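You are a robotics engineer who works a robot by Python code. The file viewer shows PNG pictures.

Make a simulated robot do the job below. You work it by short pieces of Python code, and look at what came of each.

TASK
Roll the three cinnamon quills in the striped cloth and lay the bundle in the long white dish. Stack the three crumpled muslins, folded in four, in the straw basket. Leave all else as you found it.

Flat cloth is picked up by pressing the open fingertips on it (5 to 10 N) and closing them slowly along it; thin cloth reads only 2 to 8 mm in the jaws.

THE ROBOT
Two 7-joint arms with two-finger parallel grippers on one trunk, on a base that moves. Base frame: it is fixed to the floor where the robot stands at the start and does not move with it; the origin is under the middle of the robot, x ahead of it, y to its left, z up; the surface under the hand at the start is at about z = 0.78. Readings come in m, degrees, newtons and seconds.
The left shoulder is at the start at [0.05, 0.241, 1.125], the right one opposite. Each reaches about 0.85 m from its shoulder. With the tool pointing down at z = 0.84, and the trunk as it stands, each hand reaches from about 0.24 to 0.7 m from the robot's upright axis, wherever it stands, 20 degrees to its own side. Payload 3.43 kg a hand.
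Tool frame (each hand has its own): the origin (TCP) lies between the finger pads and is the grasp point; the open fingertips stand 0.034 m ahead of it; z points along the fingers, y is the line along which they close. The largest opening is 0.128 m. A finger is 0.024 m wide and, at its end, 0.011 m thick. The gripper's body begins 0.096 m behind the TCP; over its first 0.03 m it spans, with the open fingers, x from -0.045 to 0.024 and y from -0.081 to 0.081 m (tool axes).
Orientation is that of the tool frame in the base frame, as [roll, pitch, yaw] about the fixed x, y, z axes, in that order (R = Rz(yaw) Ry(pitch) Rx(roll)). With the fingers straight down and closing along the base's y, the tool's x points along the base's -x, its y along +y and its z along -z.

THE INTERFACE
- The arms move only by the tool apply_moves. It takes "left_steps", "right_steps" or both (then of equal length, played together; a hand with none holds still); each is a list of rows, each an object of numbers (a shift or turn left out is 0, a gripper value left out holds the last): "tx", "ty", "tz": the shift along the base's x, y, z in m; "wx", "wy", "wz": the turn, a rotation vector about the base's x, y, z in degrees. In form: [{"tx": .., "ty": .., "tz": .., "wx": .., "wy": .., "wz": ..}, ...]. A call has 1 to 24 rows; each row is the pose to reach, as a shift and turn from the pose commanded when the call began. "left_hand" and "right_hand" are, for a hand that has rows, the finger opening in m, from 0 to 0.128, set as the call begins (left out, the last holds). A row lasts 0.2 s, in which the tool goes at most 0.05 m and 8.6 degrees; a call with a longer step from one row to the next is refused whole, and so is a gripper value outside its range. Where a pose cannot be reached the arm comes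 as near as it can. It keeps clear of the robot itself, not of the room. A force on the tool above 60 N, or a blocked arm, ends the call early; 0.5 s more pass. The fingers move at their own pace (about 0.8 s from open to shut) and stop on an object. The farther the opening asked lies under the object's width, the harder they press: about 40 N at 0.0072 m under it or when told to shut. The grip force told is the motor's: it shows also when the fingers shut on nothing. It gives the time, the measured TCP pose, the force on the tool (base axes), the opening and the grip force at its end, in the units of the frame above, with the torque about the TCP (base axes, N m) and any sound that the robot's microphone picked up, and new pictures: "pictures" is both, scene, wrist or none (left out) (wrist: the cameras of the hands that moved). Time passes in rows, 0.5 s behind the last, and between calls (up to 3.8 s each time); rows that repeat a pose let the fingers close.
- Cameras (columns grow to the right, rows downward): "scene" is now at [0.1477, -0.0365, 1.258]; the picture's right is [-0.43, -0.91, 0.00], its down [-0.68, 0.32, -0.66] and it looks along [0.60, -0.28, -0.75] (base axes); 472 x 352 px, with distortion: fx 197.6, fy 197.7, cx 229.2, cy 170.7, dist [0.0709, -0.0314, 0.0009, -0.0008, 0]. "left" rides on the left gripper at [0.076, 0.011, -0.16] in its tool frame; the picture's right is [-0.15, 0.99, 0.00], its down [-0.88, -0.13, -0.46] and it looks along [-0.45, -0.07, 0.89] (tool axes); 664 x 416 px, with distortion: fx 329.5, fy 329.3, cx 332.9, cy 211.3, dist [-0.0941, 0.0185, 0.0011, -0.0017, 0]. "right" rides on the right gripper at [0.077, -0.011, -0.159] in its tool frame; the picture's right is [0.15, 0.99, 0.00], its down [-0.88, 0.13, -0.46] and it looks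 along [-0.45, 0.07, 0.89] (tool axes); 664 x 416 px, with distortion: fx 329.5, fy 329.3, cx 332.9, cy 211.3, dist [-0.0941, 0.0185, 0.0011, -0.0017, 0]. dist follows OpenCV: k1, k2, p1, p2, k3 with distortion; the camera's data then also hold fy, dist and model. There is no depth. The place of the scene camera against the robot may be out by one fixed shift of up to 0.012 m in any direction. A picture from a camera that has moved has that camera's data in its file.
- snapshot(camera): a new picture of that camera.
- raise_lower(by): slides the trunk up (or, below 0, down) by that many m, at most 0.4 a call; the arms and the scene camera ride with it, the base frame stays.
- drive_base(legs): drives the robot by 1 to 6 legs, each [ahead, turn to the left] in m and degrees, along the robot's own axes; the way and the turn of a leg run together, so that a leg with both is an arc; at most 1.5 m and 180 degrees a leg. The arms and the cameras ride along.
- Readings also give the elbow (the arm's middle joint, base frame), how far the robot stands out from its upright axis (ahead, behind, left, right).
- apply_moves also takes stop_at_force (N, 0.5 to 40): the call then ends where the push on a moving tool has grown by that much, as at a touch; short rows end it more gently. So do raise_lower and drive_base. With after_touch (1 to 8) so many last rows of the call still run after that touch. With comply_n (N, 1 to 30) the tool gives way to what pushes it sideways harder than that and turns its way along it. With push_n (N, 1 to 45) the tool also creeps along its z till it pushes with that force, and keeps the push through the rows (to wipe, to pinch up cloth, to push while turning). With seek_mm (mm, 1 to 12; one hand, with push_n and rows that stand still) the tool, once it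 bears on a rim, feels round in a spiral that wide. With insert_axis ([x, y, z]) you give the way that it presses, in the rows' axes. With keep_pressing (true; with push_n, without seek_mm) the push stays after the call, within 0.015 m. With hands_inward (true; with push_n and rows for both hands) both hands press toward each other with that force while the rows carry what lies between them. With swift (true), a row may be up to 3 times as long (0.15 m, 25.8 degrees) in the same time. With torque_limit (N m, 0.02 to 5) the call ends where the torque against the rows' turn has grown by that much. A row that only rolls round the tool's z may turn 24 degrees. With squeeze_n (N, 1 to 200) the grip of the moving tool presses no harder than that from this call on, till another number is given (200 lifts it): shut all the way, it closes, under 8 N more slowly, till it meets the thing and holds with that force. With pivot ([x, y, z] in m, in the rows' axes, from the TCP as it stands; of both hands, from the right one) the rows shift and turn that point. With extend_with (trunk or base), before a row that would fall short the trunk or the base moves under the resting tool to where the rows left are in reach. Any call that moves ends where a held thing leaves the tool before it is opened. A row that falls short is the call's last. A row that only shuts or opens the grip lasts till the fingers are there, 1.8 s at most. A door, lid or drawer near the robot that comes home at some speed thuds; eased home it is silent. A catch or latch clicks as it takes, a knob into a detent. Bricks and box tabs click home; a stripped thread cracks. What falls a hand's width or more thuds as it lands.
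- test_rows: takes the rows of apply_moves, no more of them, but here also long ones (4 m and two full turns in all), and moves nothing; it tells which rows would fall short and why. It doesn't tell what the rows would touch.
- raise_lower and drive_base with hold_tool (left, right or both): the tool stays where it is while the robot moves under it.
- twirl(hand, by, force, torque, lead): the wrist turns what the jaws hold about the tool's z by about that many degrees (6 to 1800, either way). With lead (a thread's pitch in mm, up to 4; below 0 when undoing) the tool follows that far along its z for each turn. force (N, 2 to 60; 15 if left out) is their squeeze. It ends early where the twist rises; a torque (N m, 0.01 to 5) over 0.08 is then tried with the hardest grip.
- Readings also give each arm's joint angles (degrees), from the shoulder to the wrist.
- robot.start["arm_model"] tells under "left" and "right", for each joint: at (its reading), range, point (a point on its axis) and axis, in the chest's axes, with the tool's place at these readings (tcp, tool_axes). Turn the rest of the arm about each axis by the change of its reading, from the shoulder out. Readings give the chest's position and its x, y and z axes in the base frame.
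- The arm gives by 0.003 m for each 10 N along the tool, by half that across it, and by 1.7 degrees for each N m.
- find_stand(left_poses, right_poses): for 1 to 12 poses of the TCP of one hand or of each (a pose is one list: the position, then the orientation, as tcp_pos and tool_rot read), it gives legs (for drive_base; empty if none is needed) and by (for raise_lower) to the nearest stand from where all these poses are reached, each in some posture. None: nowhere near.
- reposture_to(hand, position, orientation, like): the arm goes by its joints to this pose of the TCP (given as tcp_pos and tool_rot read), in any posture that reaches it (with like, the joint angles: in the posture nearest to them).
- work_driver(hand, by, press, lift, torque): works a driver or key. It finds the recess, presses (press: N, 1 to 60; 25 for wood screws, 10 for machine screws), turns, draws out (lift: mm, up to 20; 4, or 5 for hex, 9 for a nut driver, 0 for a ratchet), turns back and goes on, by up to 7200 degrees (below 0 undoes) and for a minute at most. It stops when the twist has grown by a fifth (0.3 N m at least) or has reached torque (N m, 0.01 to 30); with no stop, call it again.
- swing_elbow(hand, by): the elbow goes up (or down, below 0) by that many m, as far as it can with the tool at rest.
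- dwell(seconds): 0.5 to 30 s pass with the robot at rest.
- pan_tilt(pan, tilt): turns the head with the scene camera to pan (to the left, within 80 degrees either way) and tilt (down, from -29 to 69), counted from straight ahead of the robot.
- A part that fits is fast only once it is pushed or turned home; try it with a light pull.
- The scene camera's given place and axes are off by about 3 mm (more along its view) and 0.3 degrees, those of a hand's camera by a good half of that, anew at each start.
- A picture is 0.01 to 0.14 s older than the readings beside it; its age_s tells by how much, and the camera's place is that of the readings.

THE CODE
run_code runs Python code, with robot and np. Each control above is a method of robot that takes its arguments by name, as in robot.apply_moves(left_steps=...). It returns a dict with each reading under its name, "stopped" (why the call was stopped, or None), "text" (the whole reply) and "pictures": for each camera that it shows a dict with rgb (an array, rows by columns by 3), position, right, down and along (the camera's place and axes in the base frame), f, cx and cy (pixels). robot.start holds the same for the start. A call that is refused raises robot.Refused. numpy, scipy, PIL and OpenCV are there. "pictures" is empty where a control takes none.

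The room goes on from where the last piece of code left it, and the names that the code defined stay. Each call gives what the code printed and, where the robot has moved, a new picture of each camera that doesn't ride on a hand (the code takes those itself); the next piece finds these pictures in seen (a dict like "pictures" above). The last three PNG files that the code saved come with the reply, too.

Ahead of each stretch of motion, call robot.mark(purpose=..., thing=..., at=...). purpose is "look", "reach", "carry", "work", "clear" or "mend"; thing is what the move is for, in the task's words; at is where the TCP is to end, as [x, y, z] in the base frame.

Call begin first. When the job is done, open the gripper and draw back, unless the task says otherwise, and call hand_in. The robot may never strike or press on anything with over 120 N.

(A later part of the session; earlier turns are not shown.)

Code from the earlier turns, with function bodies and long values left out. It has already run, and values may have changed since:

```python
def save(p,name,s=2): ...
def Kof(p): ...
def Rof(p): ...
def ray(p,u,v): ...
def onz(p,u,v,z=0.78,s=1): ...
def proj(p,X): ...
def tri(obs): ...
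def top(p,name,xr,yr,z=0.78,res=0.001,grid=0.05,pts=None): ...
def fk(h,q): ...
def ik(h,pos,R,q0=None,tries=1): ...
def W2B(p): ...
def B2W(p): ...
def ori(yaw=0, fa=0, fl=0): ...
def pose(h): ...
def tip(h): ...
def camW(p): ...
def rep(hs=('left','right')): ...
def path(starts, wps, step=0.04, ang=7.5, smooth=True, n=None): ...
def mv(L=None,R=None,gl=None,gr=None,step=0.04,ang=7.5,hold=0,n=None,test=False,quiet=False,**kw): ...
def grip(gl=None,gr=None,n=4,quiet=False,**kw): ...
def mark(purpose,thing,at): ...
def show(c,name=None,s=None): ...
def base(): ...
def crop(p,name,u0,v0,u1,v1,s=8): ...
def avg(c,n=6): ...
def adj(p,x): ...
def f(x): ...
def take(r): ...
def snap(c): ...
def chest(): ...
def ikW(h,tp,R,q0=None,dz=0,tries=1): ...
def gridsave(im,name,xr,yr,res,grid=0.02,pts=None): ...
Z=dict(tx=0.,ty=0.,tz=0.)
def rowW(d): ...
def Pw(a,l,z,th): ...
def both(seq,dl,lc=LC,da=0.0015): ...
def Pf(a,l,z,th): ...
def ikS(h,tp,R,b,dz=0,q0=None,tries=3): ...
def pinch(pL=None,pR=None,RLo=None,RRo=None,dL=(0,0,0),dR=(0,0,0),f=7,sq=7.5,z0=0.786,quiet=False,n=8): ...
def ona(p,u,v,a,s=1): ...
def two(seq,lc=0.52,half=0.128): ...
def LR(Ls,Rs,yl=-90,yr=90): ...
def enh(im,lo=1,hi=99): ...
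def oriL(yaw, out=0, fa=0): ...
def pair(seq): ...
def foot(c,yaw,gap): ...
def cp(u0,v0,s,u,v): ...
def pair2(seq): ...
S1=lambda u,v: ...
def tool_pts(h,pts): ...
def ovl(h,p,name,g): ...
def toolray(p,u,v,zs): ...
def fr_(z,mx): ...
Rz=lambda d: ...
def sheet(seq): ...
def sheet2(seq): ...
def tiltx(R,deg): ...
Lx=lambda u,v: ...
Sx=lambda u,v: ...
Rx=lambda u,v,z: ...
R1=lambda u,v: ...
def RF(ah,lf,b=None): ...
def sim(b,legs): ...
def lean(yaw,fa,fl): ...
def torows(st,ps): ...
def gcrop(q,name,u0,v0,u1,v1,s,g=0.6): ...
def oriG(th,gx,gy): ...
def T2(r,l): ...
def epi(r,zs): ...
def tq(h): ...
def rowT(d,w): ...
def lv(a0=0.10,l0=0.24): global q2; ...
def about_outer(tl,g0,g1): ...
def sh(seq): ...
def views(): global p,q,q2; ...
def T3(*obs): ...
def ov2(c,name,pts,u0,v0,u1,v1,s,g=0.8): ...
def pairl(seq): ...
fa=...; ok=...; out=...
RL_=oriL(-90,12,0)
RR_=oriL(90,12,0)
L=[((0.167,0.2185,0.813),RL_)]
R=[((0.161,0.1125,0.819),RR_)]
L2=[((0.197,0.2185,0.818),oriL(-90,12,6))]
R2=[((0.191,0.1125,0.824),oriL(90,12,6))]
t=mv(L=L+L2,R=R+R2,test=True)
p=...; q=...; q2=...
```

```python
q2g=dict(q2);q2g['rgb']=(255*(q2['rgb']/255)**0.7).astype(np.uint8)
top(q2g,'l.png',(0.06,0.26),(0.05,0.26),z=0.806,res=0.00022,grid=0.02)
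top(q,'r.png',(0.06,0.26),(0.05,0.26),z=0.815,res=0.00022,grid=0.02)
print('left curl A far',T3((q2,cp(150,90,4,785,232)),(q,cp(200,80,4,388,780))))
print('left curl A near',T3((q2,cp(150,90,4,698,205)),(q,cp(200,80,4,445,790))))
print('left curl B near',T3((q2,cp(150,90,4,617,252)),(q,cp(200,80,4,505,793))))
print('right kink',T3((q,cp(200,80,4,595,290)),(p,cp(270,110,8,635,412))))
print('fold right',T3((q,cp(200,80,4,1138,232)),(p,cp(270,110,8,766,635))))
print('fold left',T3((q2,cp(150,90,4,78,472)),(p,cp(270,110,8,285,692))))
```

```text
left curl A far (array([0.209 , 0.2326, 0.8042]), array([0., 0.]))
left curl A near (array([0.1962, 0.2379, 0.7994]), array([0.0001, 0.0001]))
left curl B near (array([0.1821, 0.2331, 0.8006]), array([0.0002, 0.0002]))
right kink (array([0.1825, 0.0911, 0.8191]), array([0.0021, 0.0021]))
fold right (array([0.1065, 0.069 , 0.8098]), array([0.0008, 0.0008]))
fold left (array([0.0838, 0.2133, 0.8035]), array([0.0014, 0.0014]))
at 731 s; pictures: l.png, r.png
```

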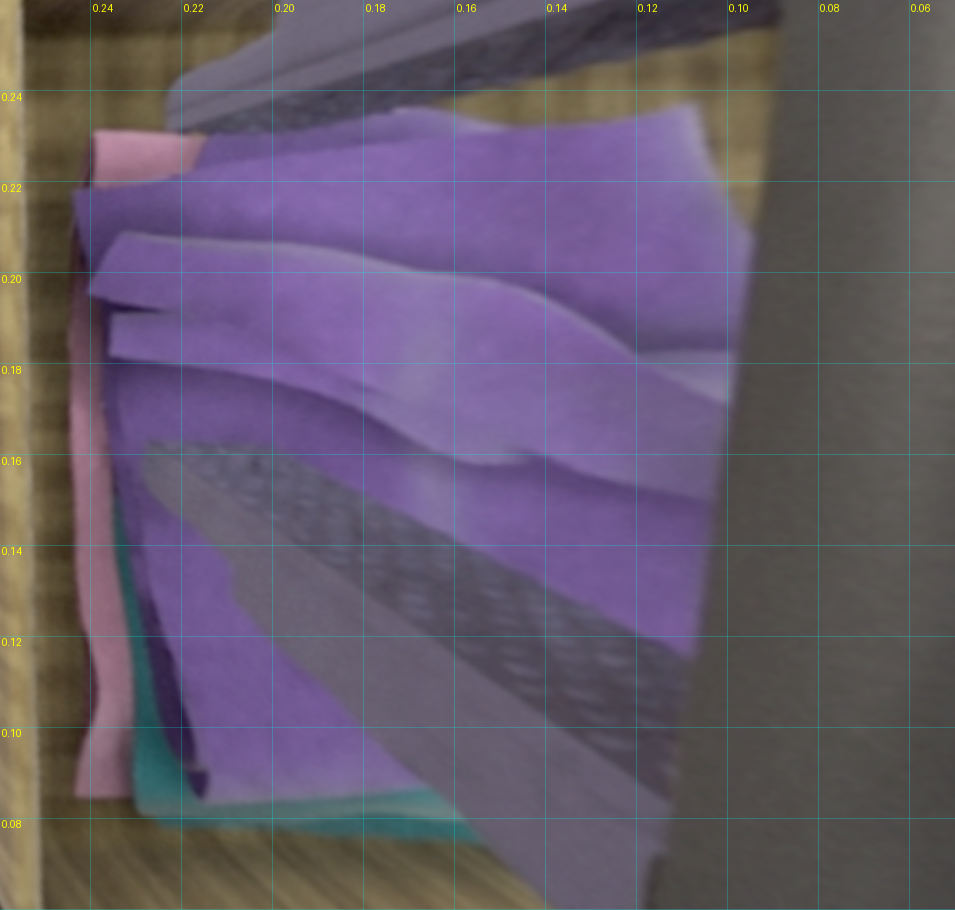

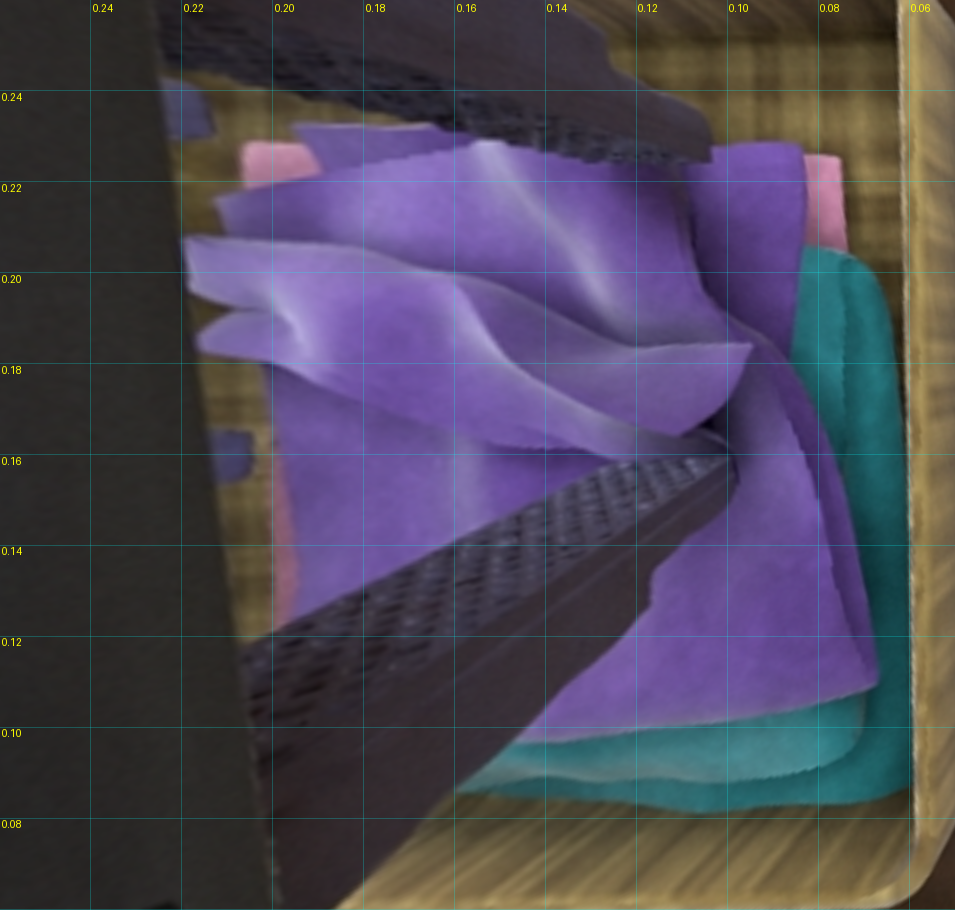

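```python
RL_=oriL(-90,10,0);RR_=oriL(90,10,0)
La=[((0.19,0.217,0.836),oriL(-90,11,4))];Ra=[((0.18,0.1125,0.848),oriL(90,11,4))]
Lb=[((0.158,0.211,0.836),RL_),((0.158,0.211,0.815),RL_)];Rb=[((0.13,0.113,0.848),RR_),((0.13,0.113,0.827),RR_)]
t=mv(L=La+Lb+[((0.158,0.211,0.797),RL_),((0.19,0.211,0.797),RL_)],R=Ra+Rb+[((0.13,0.113,0.80),RR_),((0.176,0.113,0.80),RR_)],test=True,step=0.02)
if 'every row' in t['text']:
    mark('reach','purple muslin, curled hem',(0.158,0.211,0.80))
    mv(L=La,R=Ra,step=0.025,quiet=True)
    mv(L=Lb,R=Rb,gl=0.003,gr=0.003,step=0.018)
    p=avg('scene',4);q2=avg('left',3);q=avg('right',3)
    gcrop(p,'s.png',270,110,400,220,8,0.8);gcrop(q2,'l.png',200,90,520,290,4,0.7);gcrop(q,'r.png',140,80,460,280,4,0.8)
```

```text
10 rows every row is in reach
t 733.2 stopped: None
left tcp [0.1588 0.2173 0.8483] tip [0.1586 0.2114 0.8148] z [-0.   -0.17 -0.98] y [ 1. -0. -0.] F [ 0.2  2.4 -0.1] gap 0.0321 gf 0.1 q [86.6, -12.8, -95.8, 66.8, 91.4, -74.4, -12.8]
right tcp [0.1297 0.1066 0.8592] tip [0.1297 0.1125 0.8257] z [-0.    0.18 -0.98] y [-1.  0.  0.] F [-0.5  1.1 -0.4] gap 0.042 gf 0.0 q [96.7, 71.9, -105.6, 118.4, 94.4, -73.4, -43.2]
  > left joints allow a turn about the tool's z of: [160.0, -180.0]
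  > right joints allow a turn about the tool's z of: [210.0, -130.0]
at 735 s; pictures: scene, s.png, l.png, r.png
```

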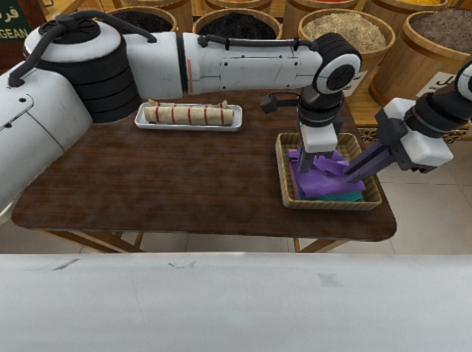

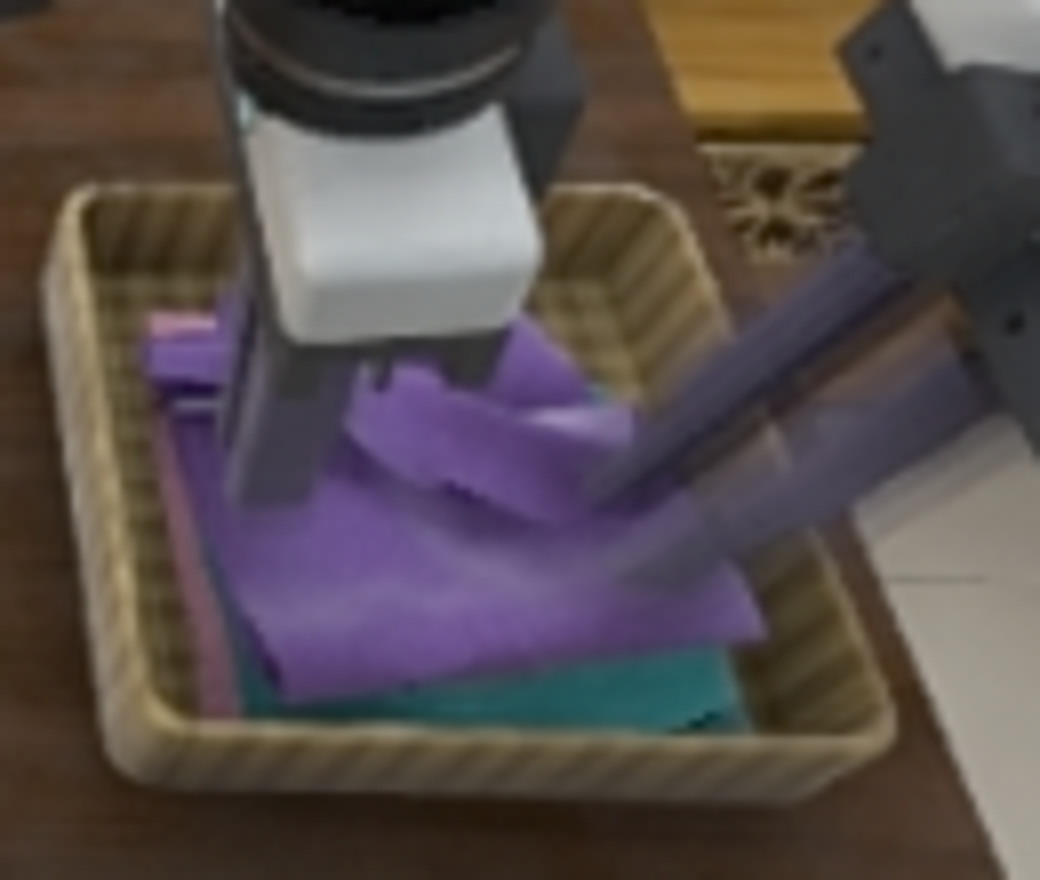

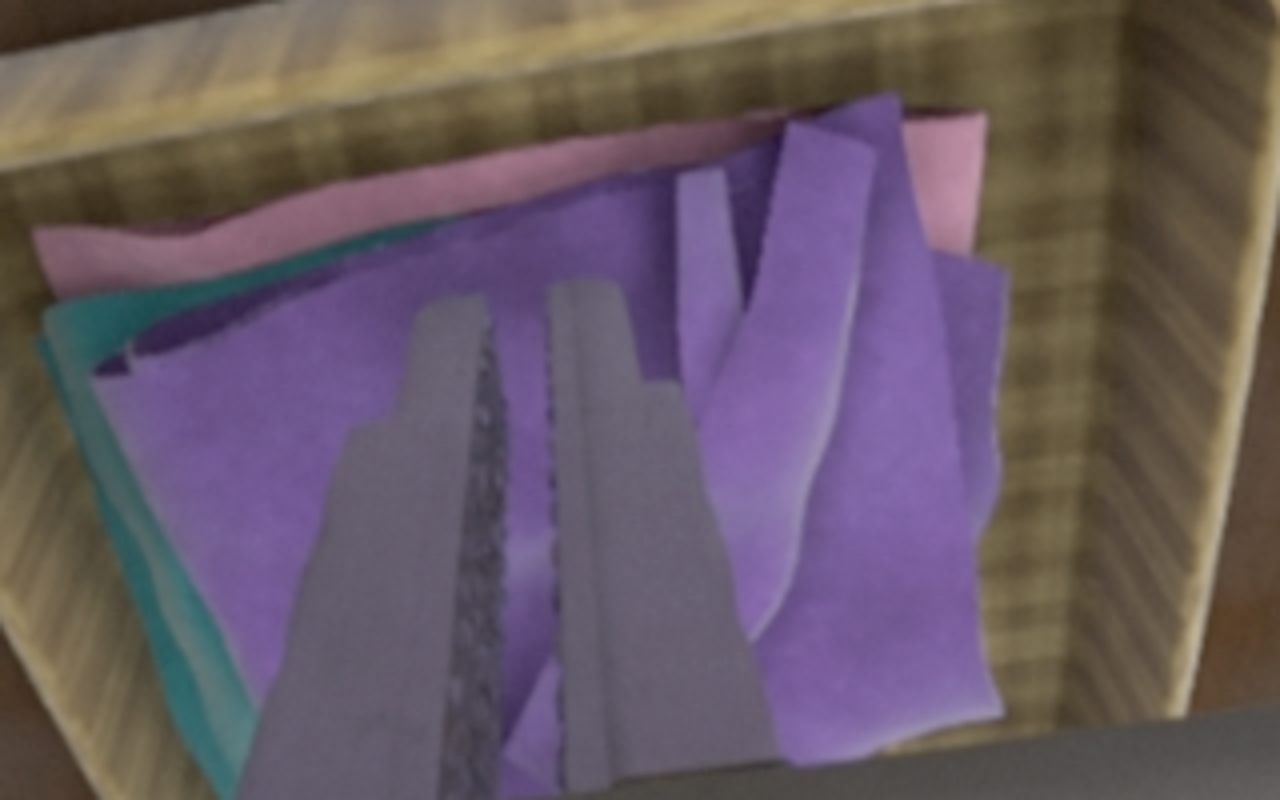

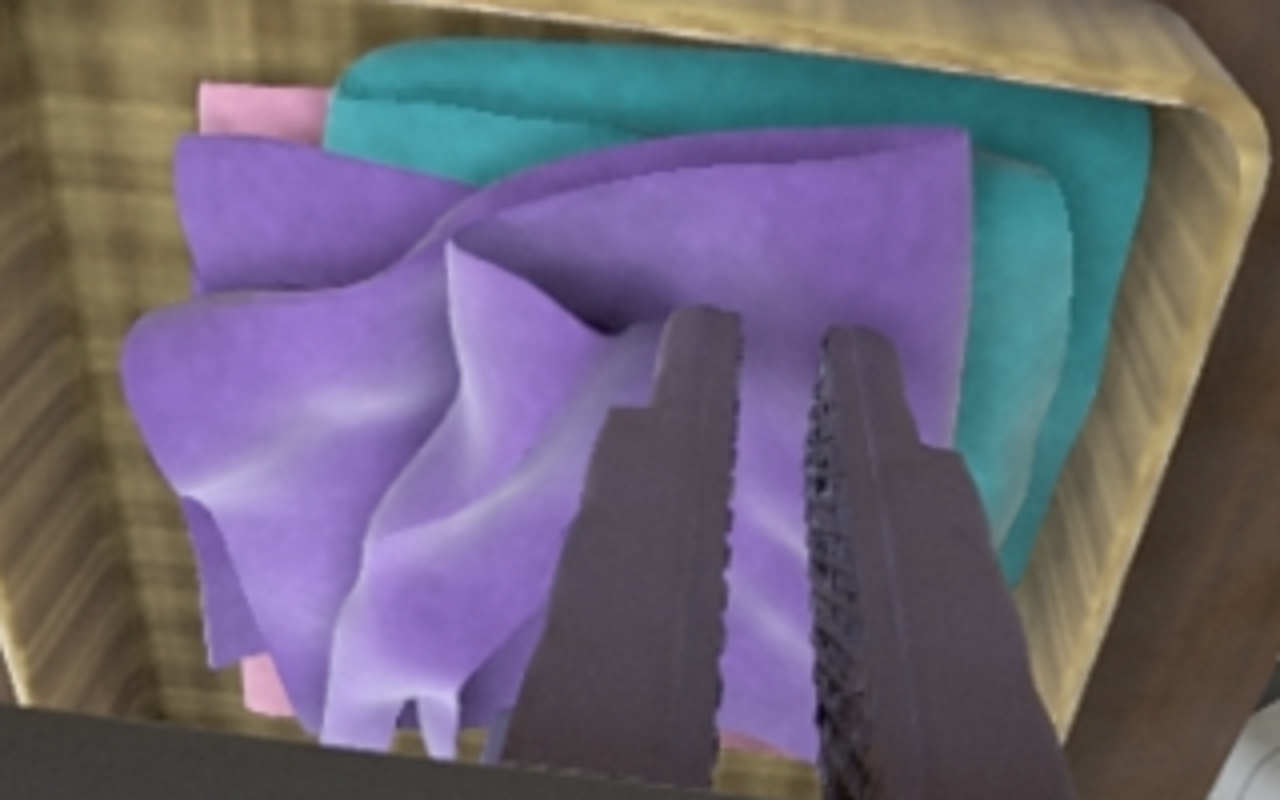

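```python
p=avg('scene',4);q2=avg('left',3);q=avg('right',3)
gcrop(p,'s.png',290,130,380,205,12,0.8);gcrop(q2,'l.png',200,90,520,290,4,0.7);gcrop(q,'r.png',230,100,400,250,7,0.8)
```

```text
at 735 s; pictures: s.png, l.png, r.png
```

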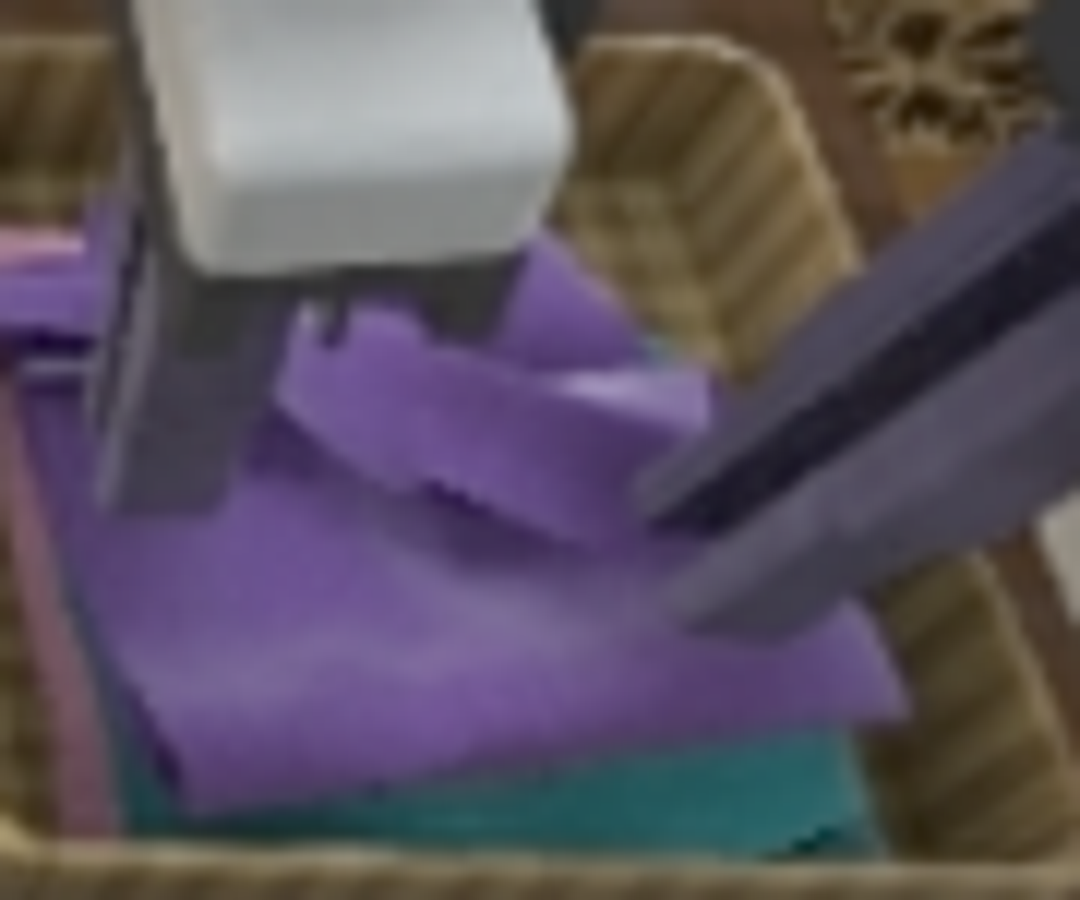

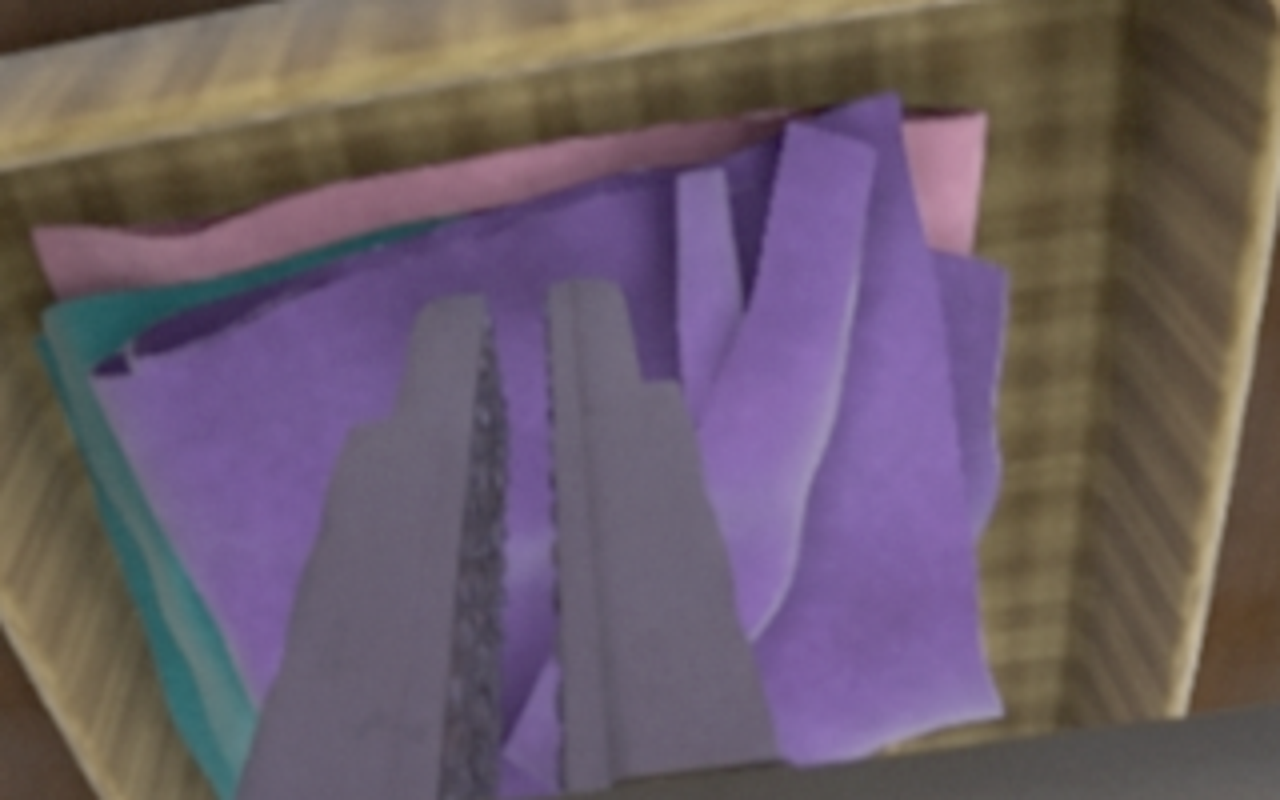

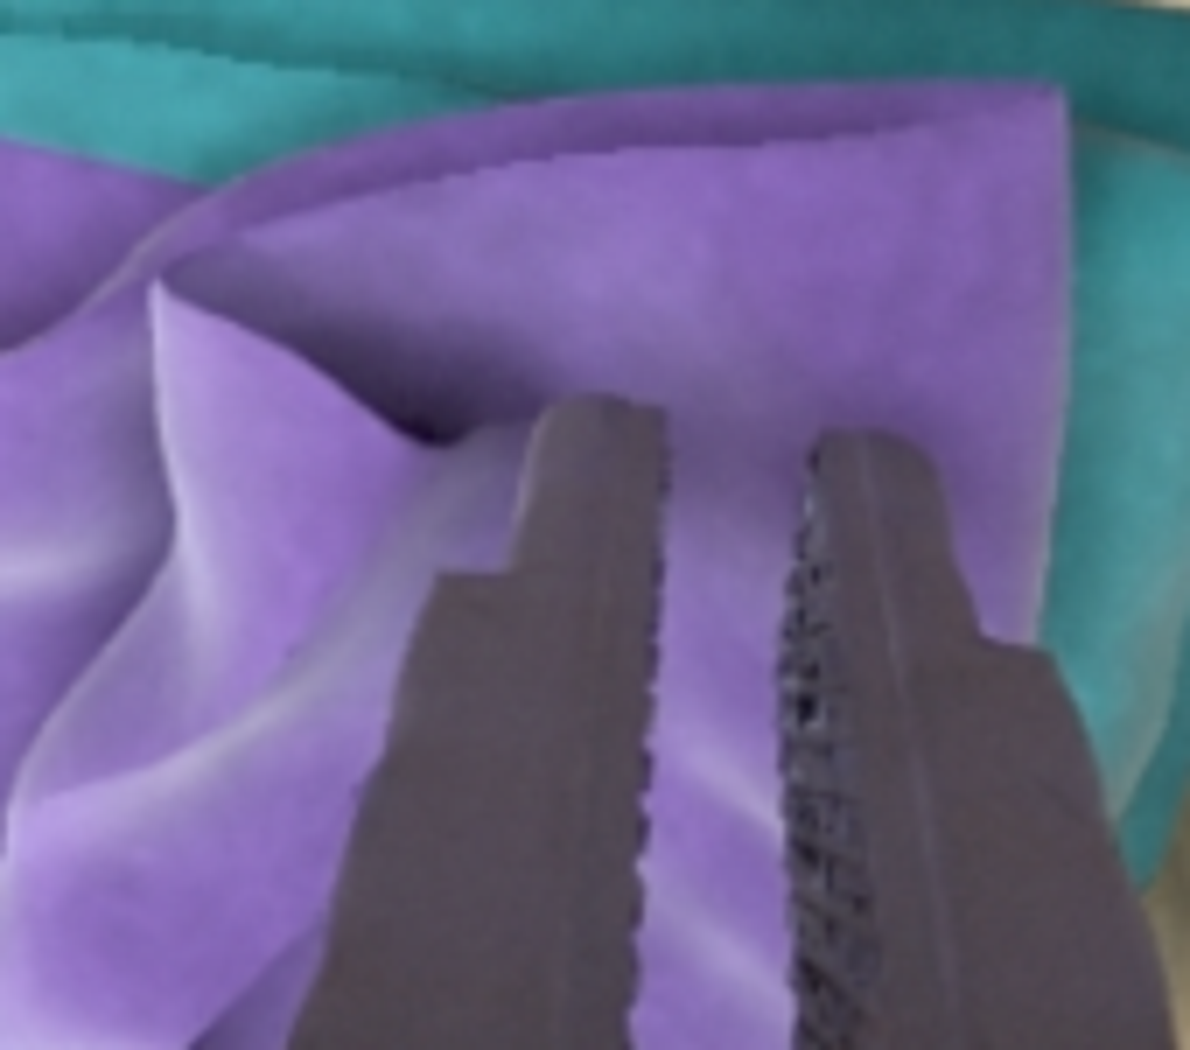

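```python
L=[((0.159,0.211,0.816),RL_),((0.159,0.211,0.803),RL_)];R=[((0.122,0.113,0.829),RR_),((0.122,0.113,0.808),RR_)]
mv(L=L[:1],R=R[:1],n=2,gl=0.0,gr=0.0,quiet=True);rep()
mv(L=L[1:],R=R[1:],step=0.009,quiet=True)
take(robot.apply_moves(push_n=4,keep_pressing=True,left_steps=[Z]*4,right_steps=[Z]*4));rep()
p=avg('scene',4);q2=avg('left',3);q=avg('right',3)
gcrop(p,'s.png',290,130,380,205,12,0.8);gcrop(q2,'l.png',200,90,520,290,4,0.7);gcrop(q,'r.png',140,80,460,280,4,0.8)
```

```text
t 735.6 stopped: None
left tcp [0.1592 0.2175 0.8497] tip [0.1594 0.2116 0.8162] z [ 0.   -0.17 -0.98] y [ 1.   -0.    0.01] F [-0.3  2.3 -0.5] gap 0.0004 gf 0.1 q [86.9, -12.7, -95.8, 67.3, 91.0, -74.3, -12.4]
right tcp [0.1219 0.1075 0.8632] tip [0.1219 0.1135 0.8297] z [-0.    0.18 -0.98] y [-1. -0. -0.] F [ 0.8  0.8 -0.8] gap 0.0 gf 0.0 q [98.9, 72.8, -107.3, 120.3, 94.6, -73.5, -42.3]
  > left joints allow a turn about the tool's z of: [160.0, -180.0]
  > right joints allow a turn about the tool's z of: [210.0, -130.0]
t 737.7 stopped: None
left tcp [0.1583 0.2164 0.8361] tip [0.1582 0.2106 0.8026] z [-0.   -0.17 -0.99] y [ 1.    0.   -0.01] F [-0.   1.9  2.3] gap 0.0004 gf 0.1 q [85.2, -13.2, -96.5, 66.1, 90.3, -73.5, -12.5]
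right tcp [0.1223 0.1077 0.8358] tip [0.1223 0.1137 0.8023] z [ 0.    0.18 -0.98] y [-1.  0. -0.] F [-1.  -0.2  0.4] gap 0.0 gf 0.1 q [95.2, 71.9, -108.6, 119.3, 91.6, -69.8, -42.4]
  > left joints allow a turn about the tool's z of: [160.0, -180.0]
  > right joints allow a turn about the tool's z of: [210.0, -130.0]
at 738 s; pictures: scene, s.png, l.png, r.png
```

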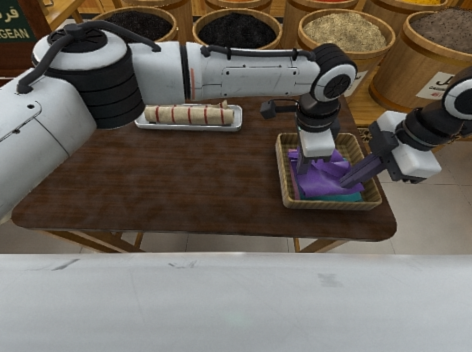

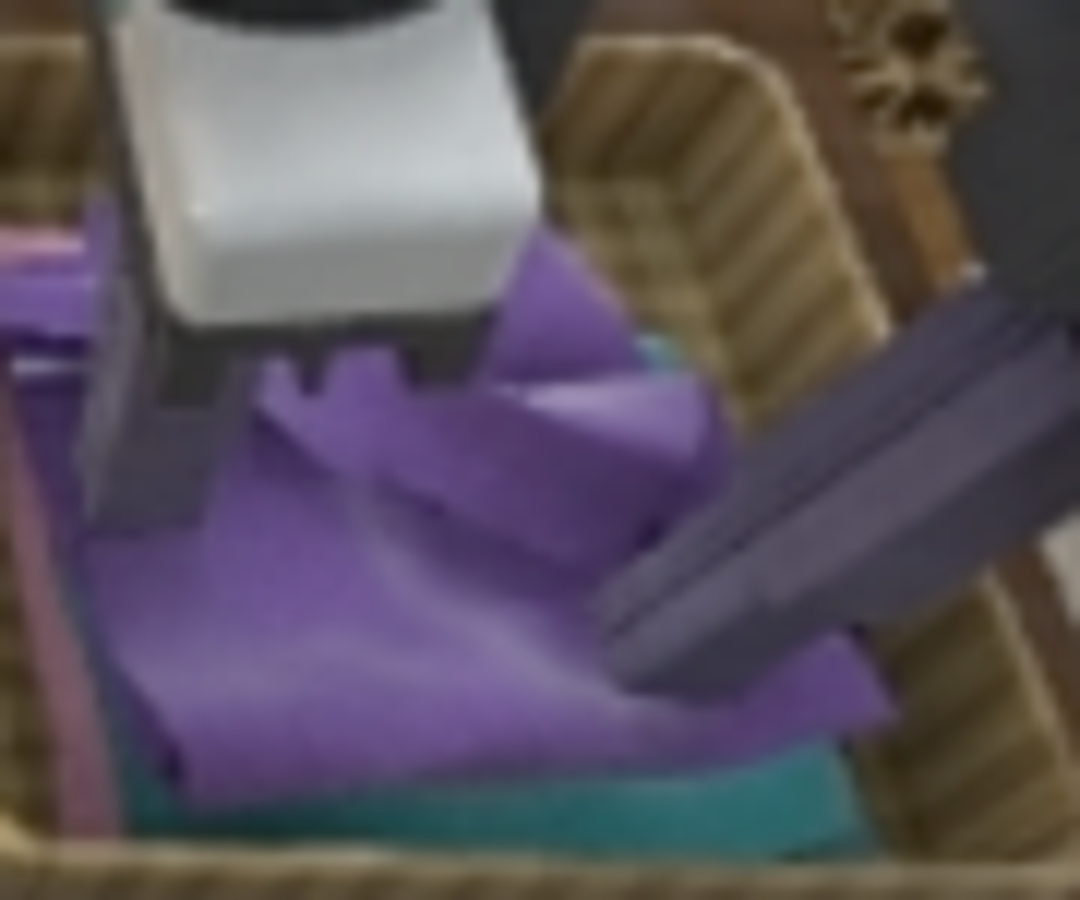

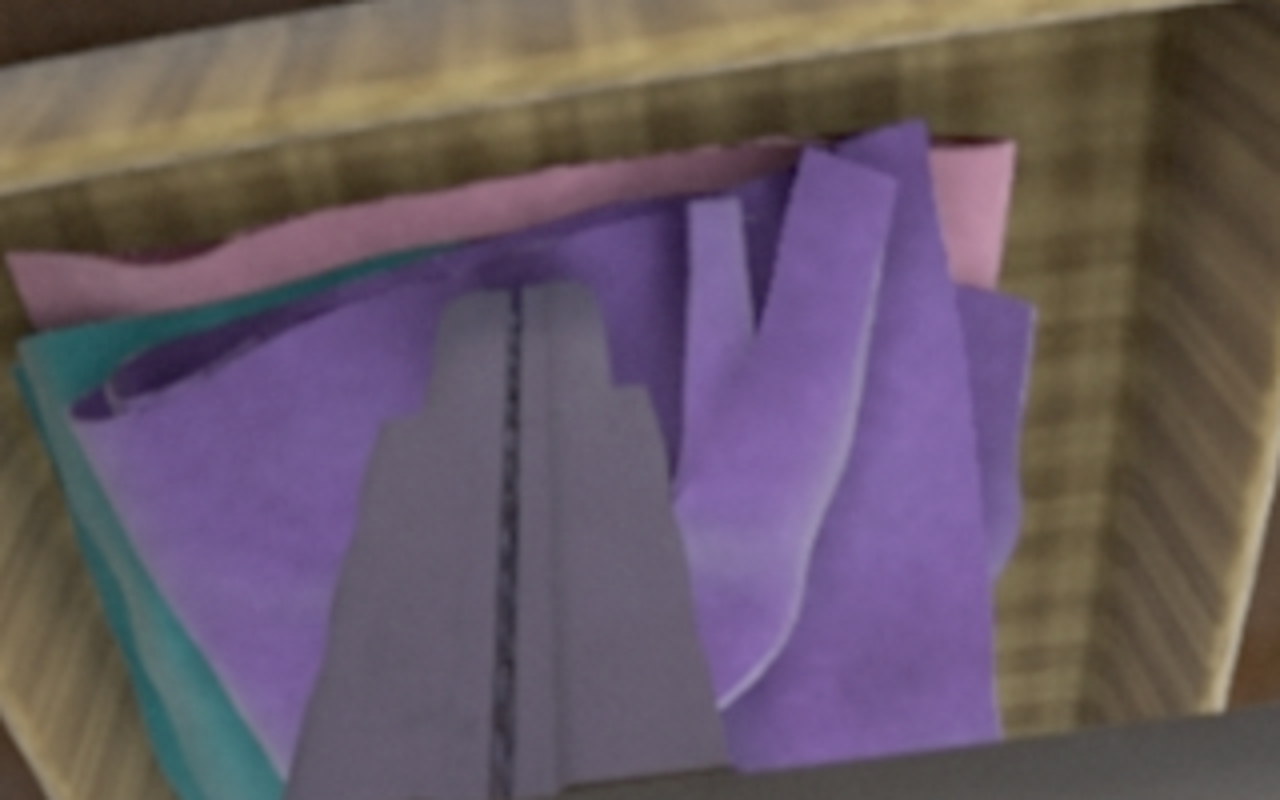

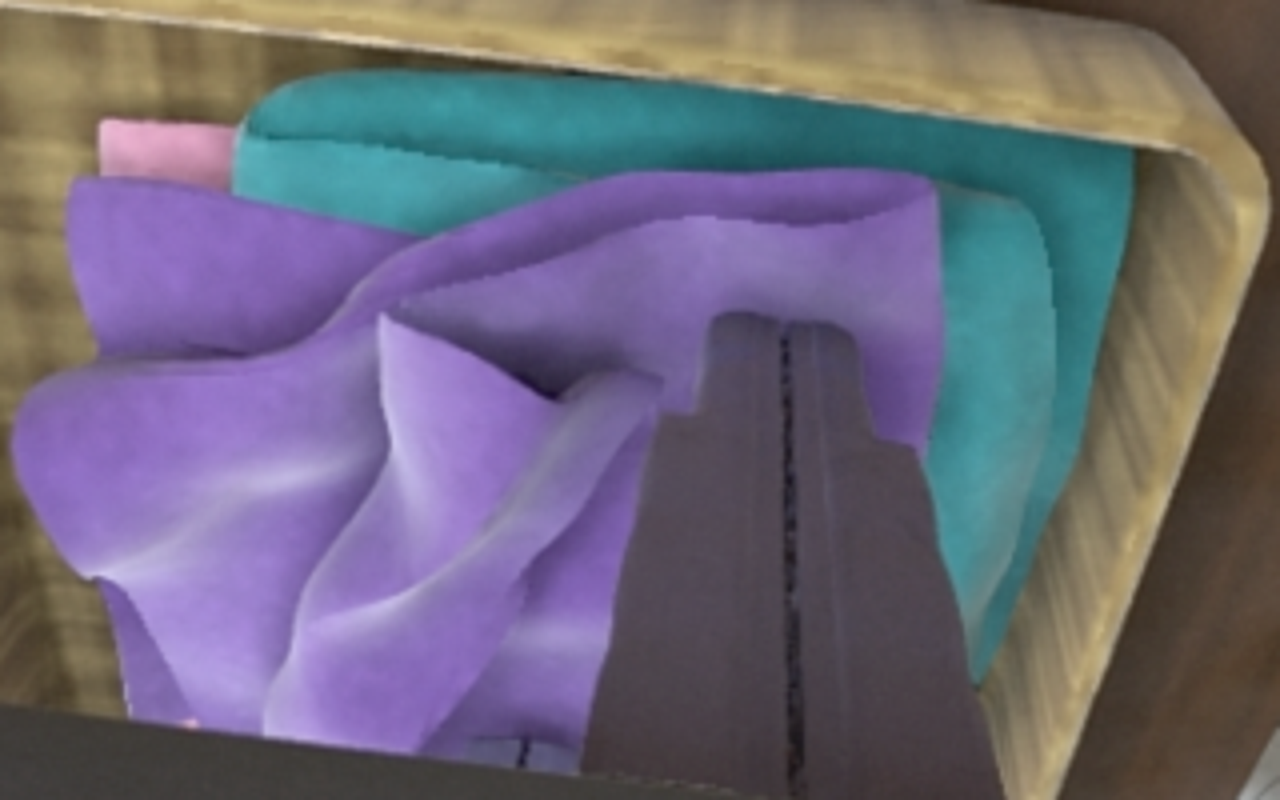

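```python
mark('work','purple muslin: smooth the hem open',(0.19,0.211,0.802))
fr=[0,0.5,0.95,1,1]
take(robot.apply_moves(push_n=4,keep_pressing=True,left_hand=0.064,right_hand=0.064,left_steps=[rowW([0.032*k,0,0]) for k in fr],right_steps=[rowW([0.032*k,0,0]) for k in fr]));rep()
p=avg('scene',4);q2=avg('left',3);q=avg('right',3)
gcrop(p,'s.png',280,120,390,210,10,0.8);gcrop(q2,'l.png',150,90,470,290,4,0.7);gcrop(q,'r.png',170,80,490,280,4,0.8)
```

```text
t 744.0 stopped: None
left tcp [0.19   0.2144 0.826 ] tip [0.1898 0.2085 0.7925] z [-0.   -0.17 -0.98] y [ 1.    0.   -0.01] F [-1.1  3.8  2.2] gap 0.0643 gf 0.0 q [83.1, -16.2, -95.7, 55.2, 90.5, -74.0, -20.6]
right tcp [0.1531 0.1102 0.8256] tip [0.1531 0.1158 0.7921] z [-0.    0.17 -0.99] y [-1.  0.  0.] F [-3.5 -0.4  3.5] gap 0.0638 gf 0.1 q [93.0, 66.7, -107.7, 112.0, 92.5, -68.8, -44.4]
  > left joints allow a turn about the tool's z of: [150.0, -190.0]
  > right joints allow a turn about the tool's z of: [210.0, -120.0]
at 745 s; pictures: scene, s.png, l.png, r.png
```

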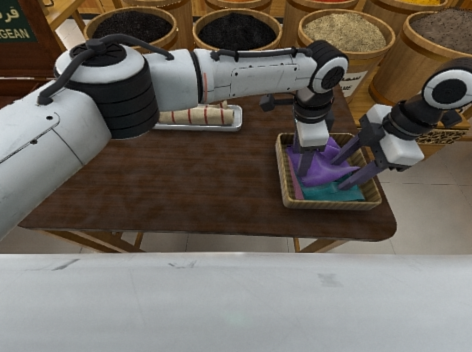

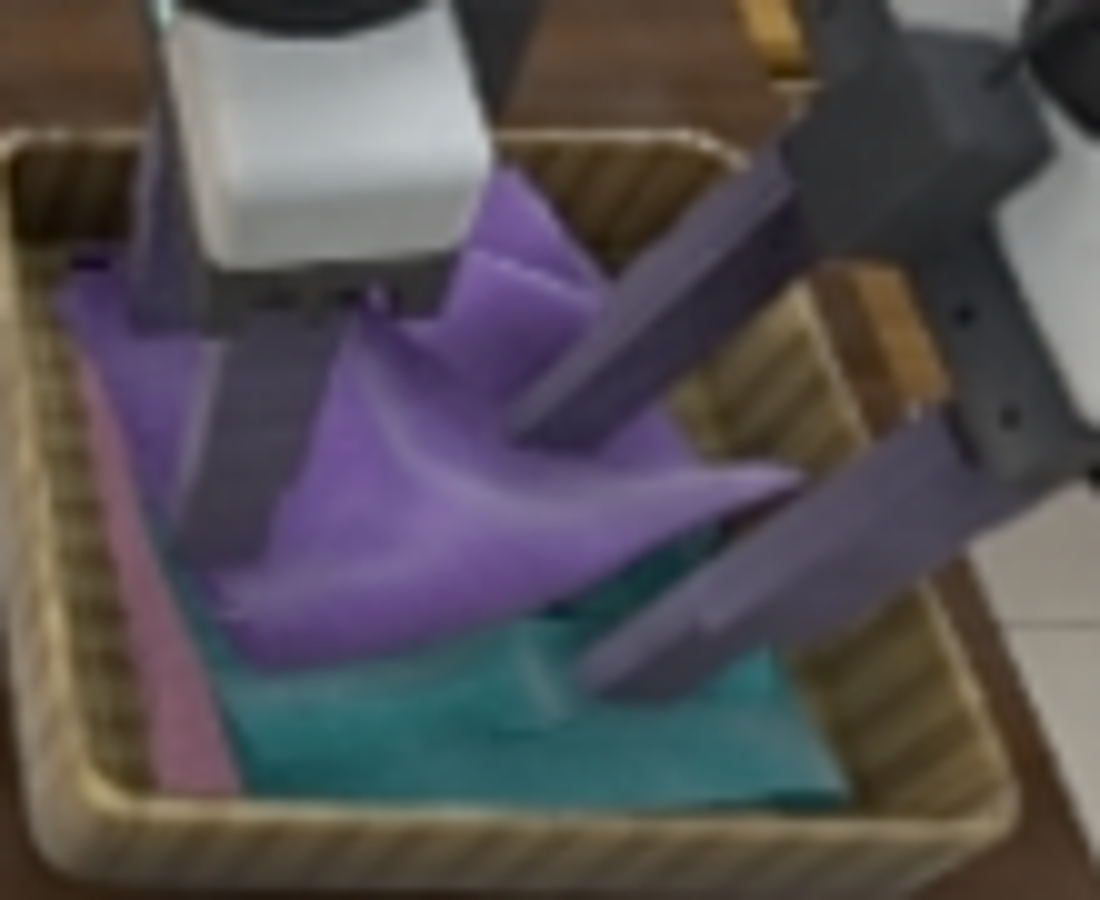

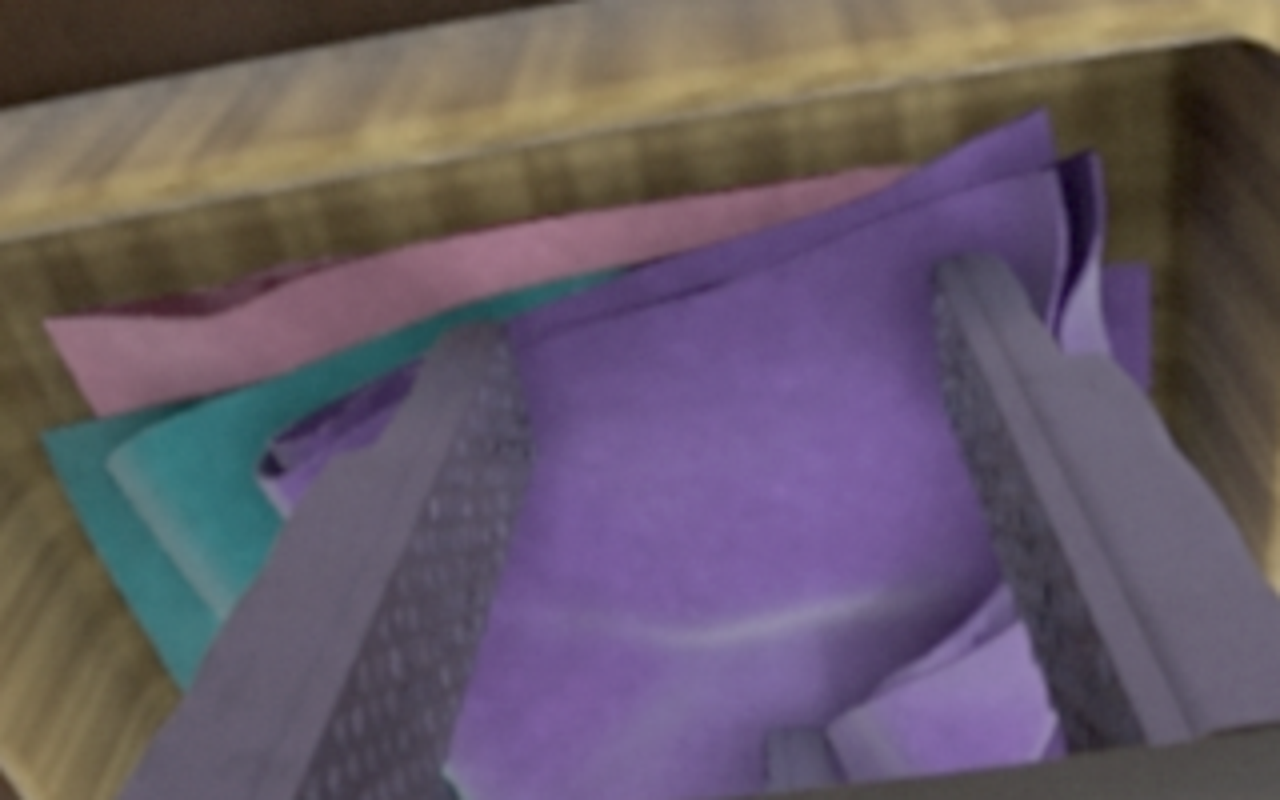

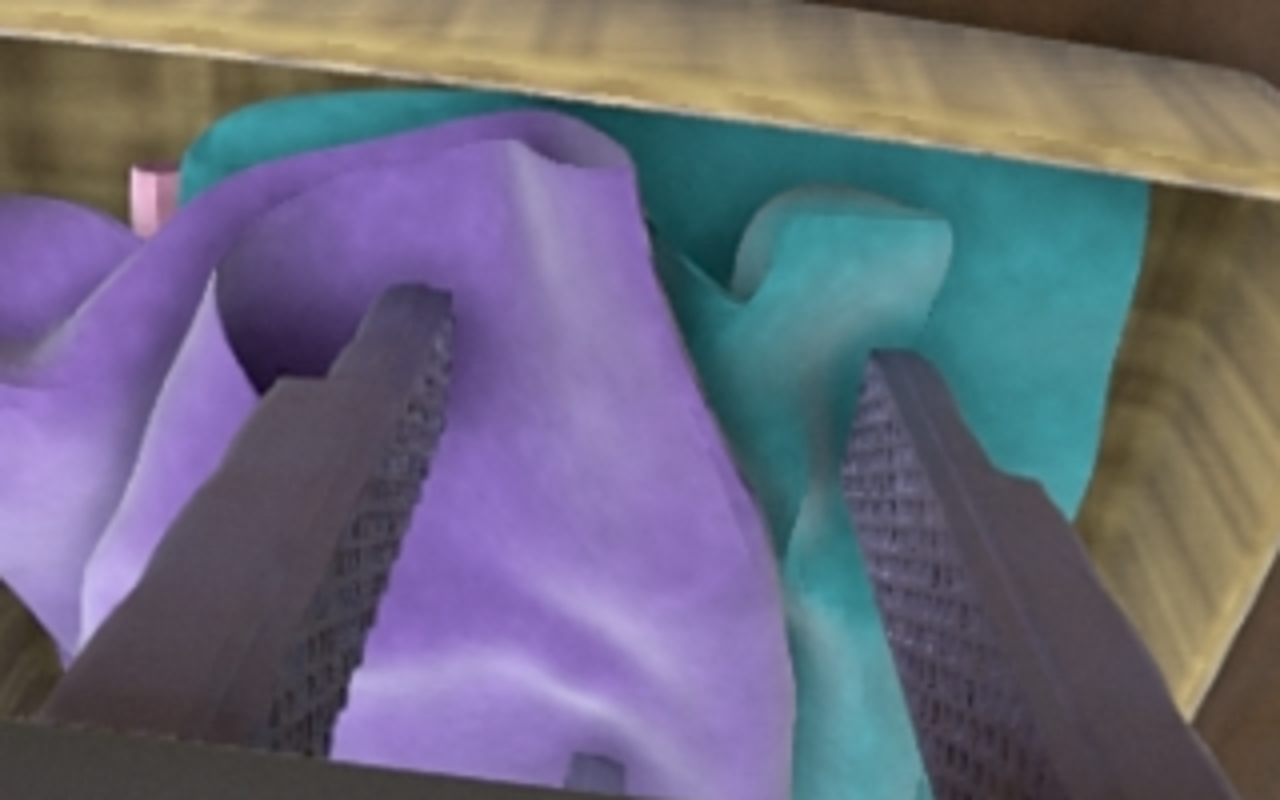

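```python
q2g=dict(q2);q2g['rgb']=(255*(q2['rgb']/255)**0.7).astype(np.uint8)
top(q2g,'l.png',(0.05,0.28),(0.04,0.28),z=0.794,res=0.00025,grid=0.02)
top(q,'r.png',(0.05,0.28),(0.04,0.28),z=0.80,res=0.00025,grid=0.02)
gcrop(q,'r2.png',60,60,520,290,3,0.8)
```

```text
at 745 s; pictures: l.png, r.png, r2.png
```

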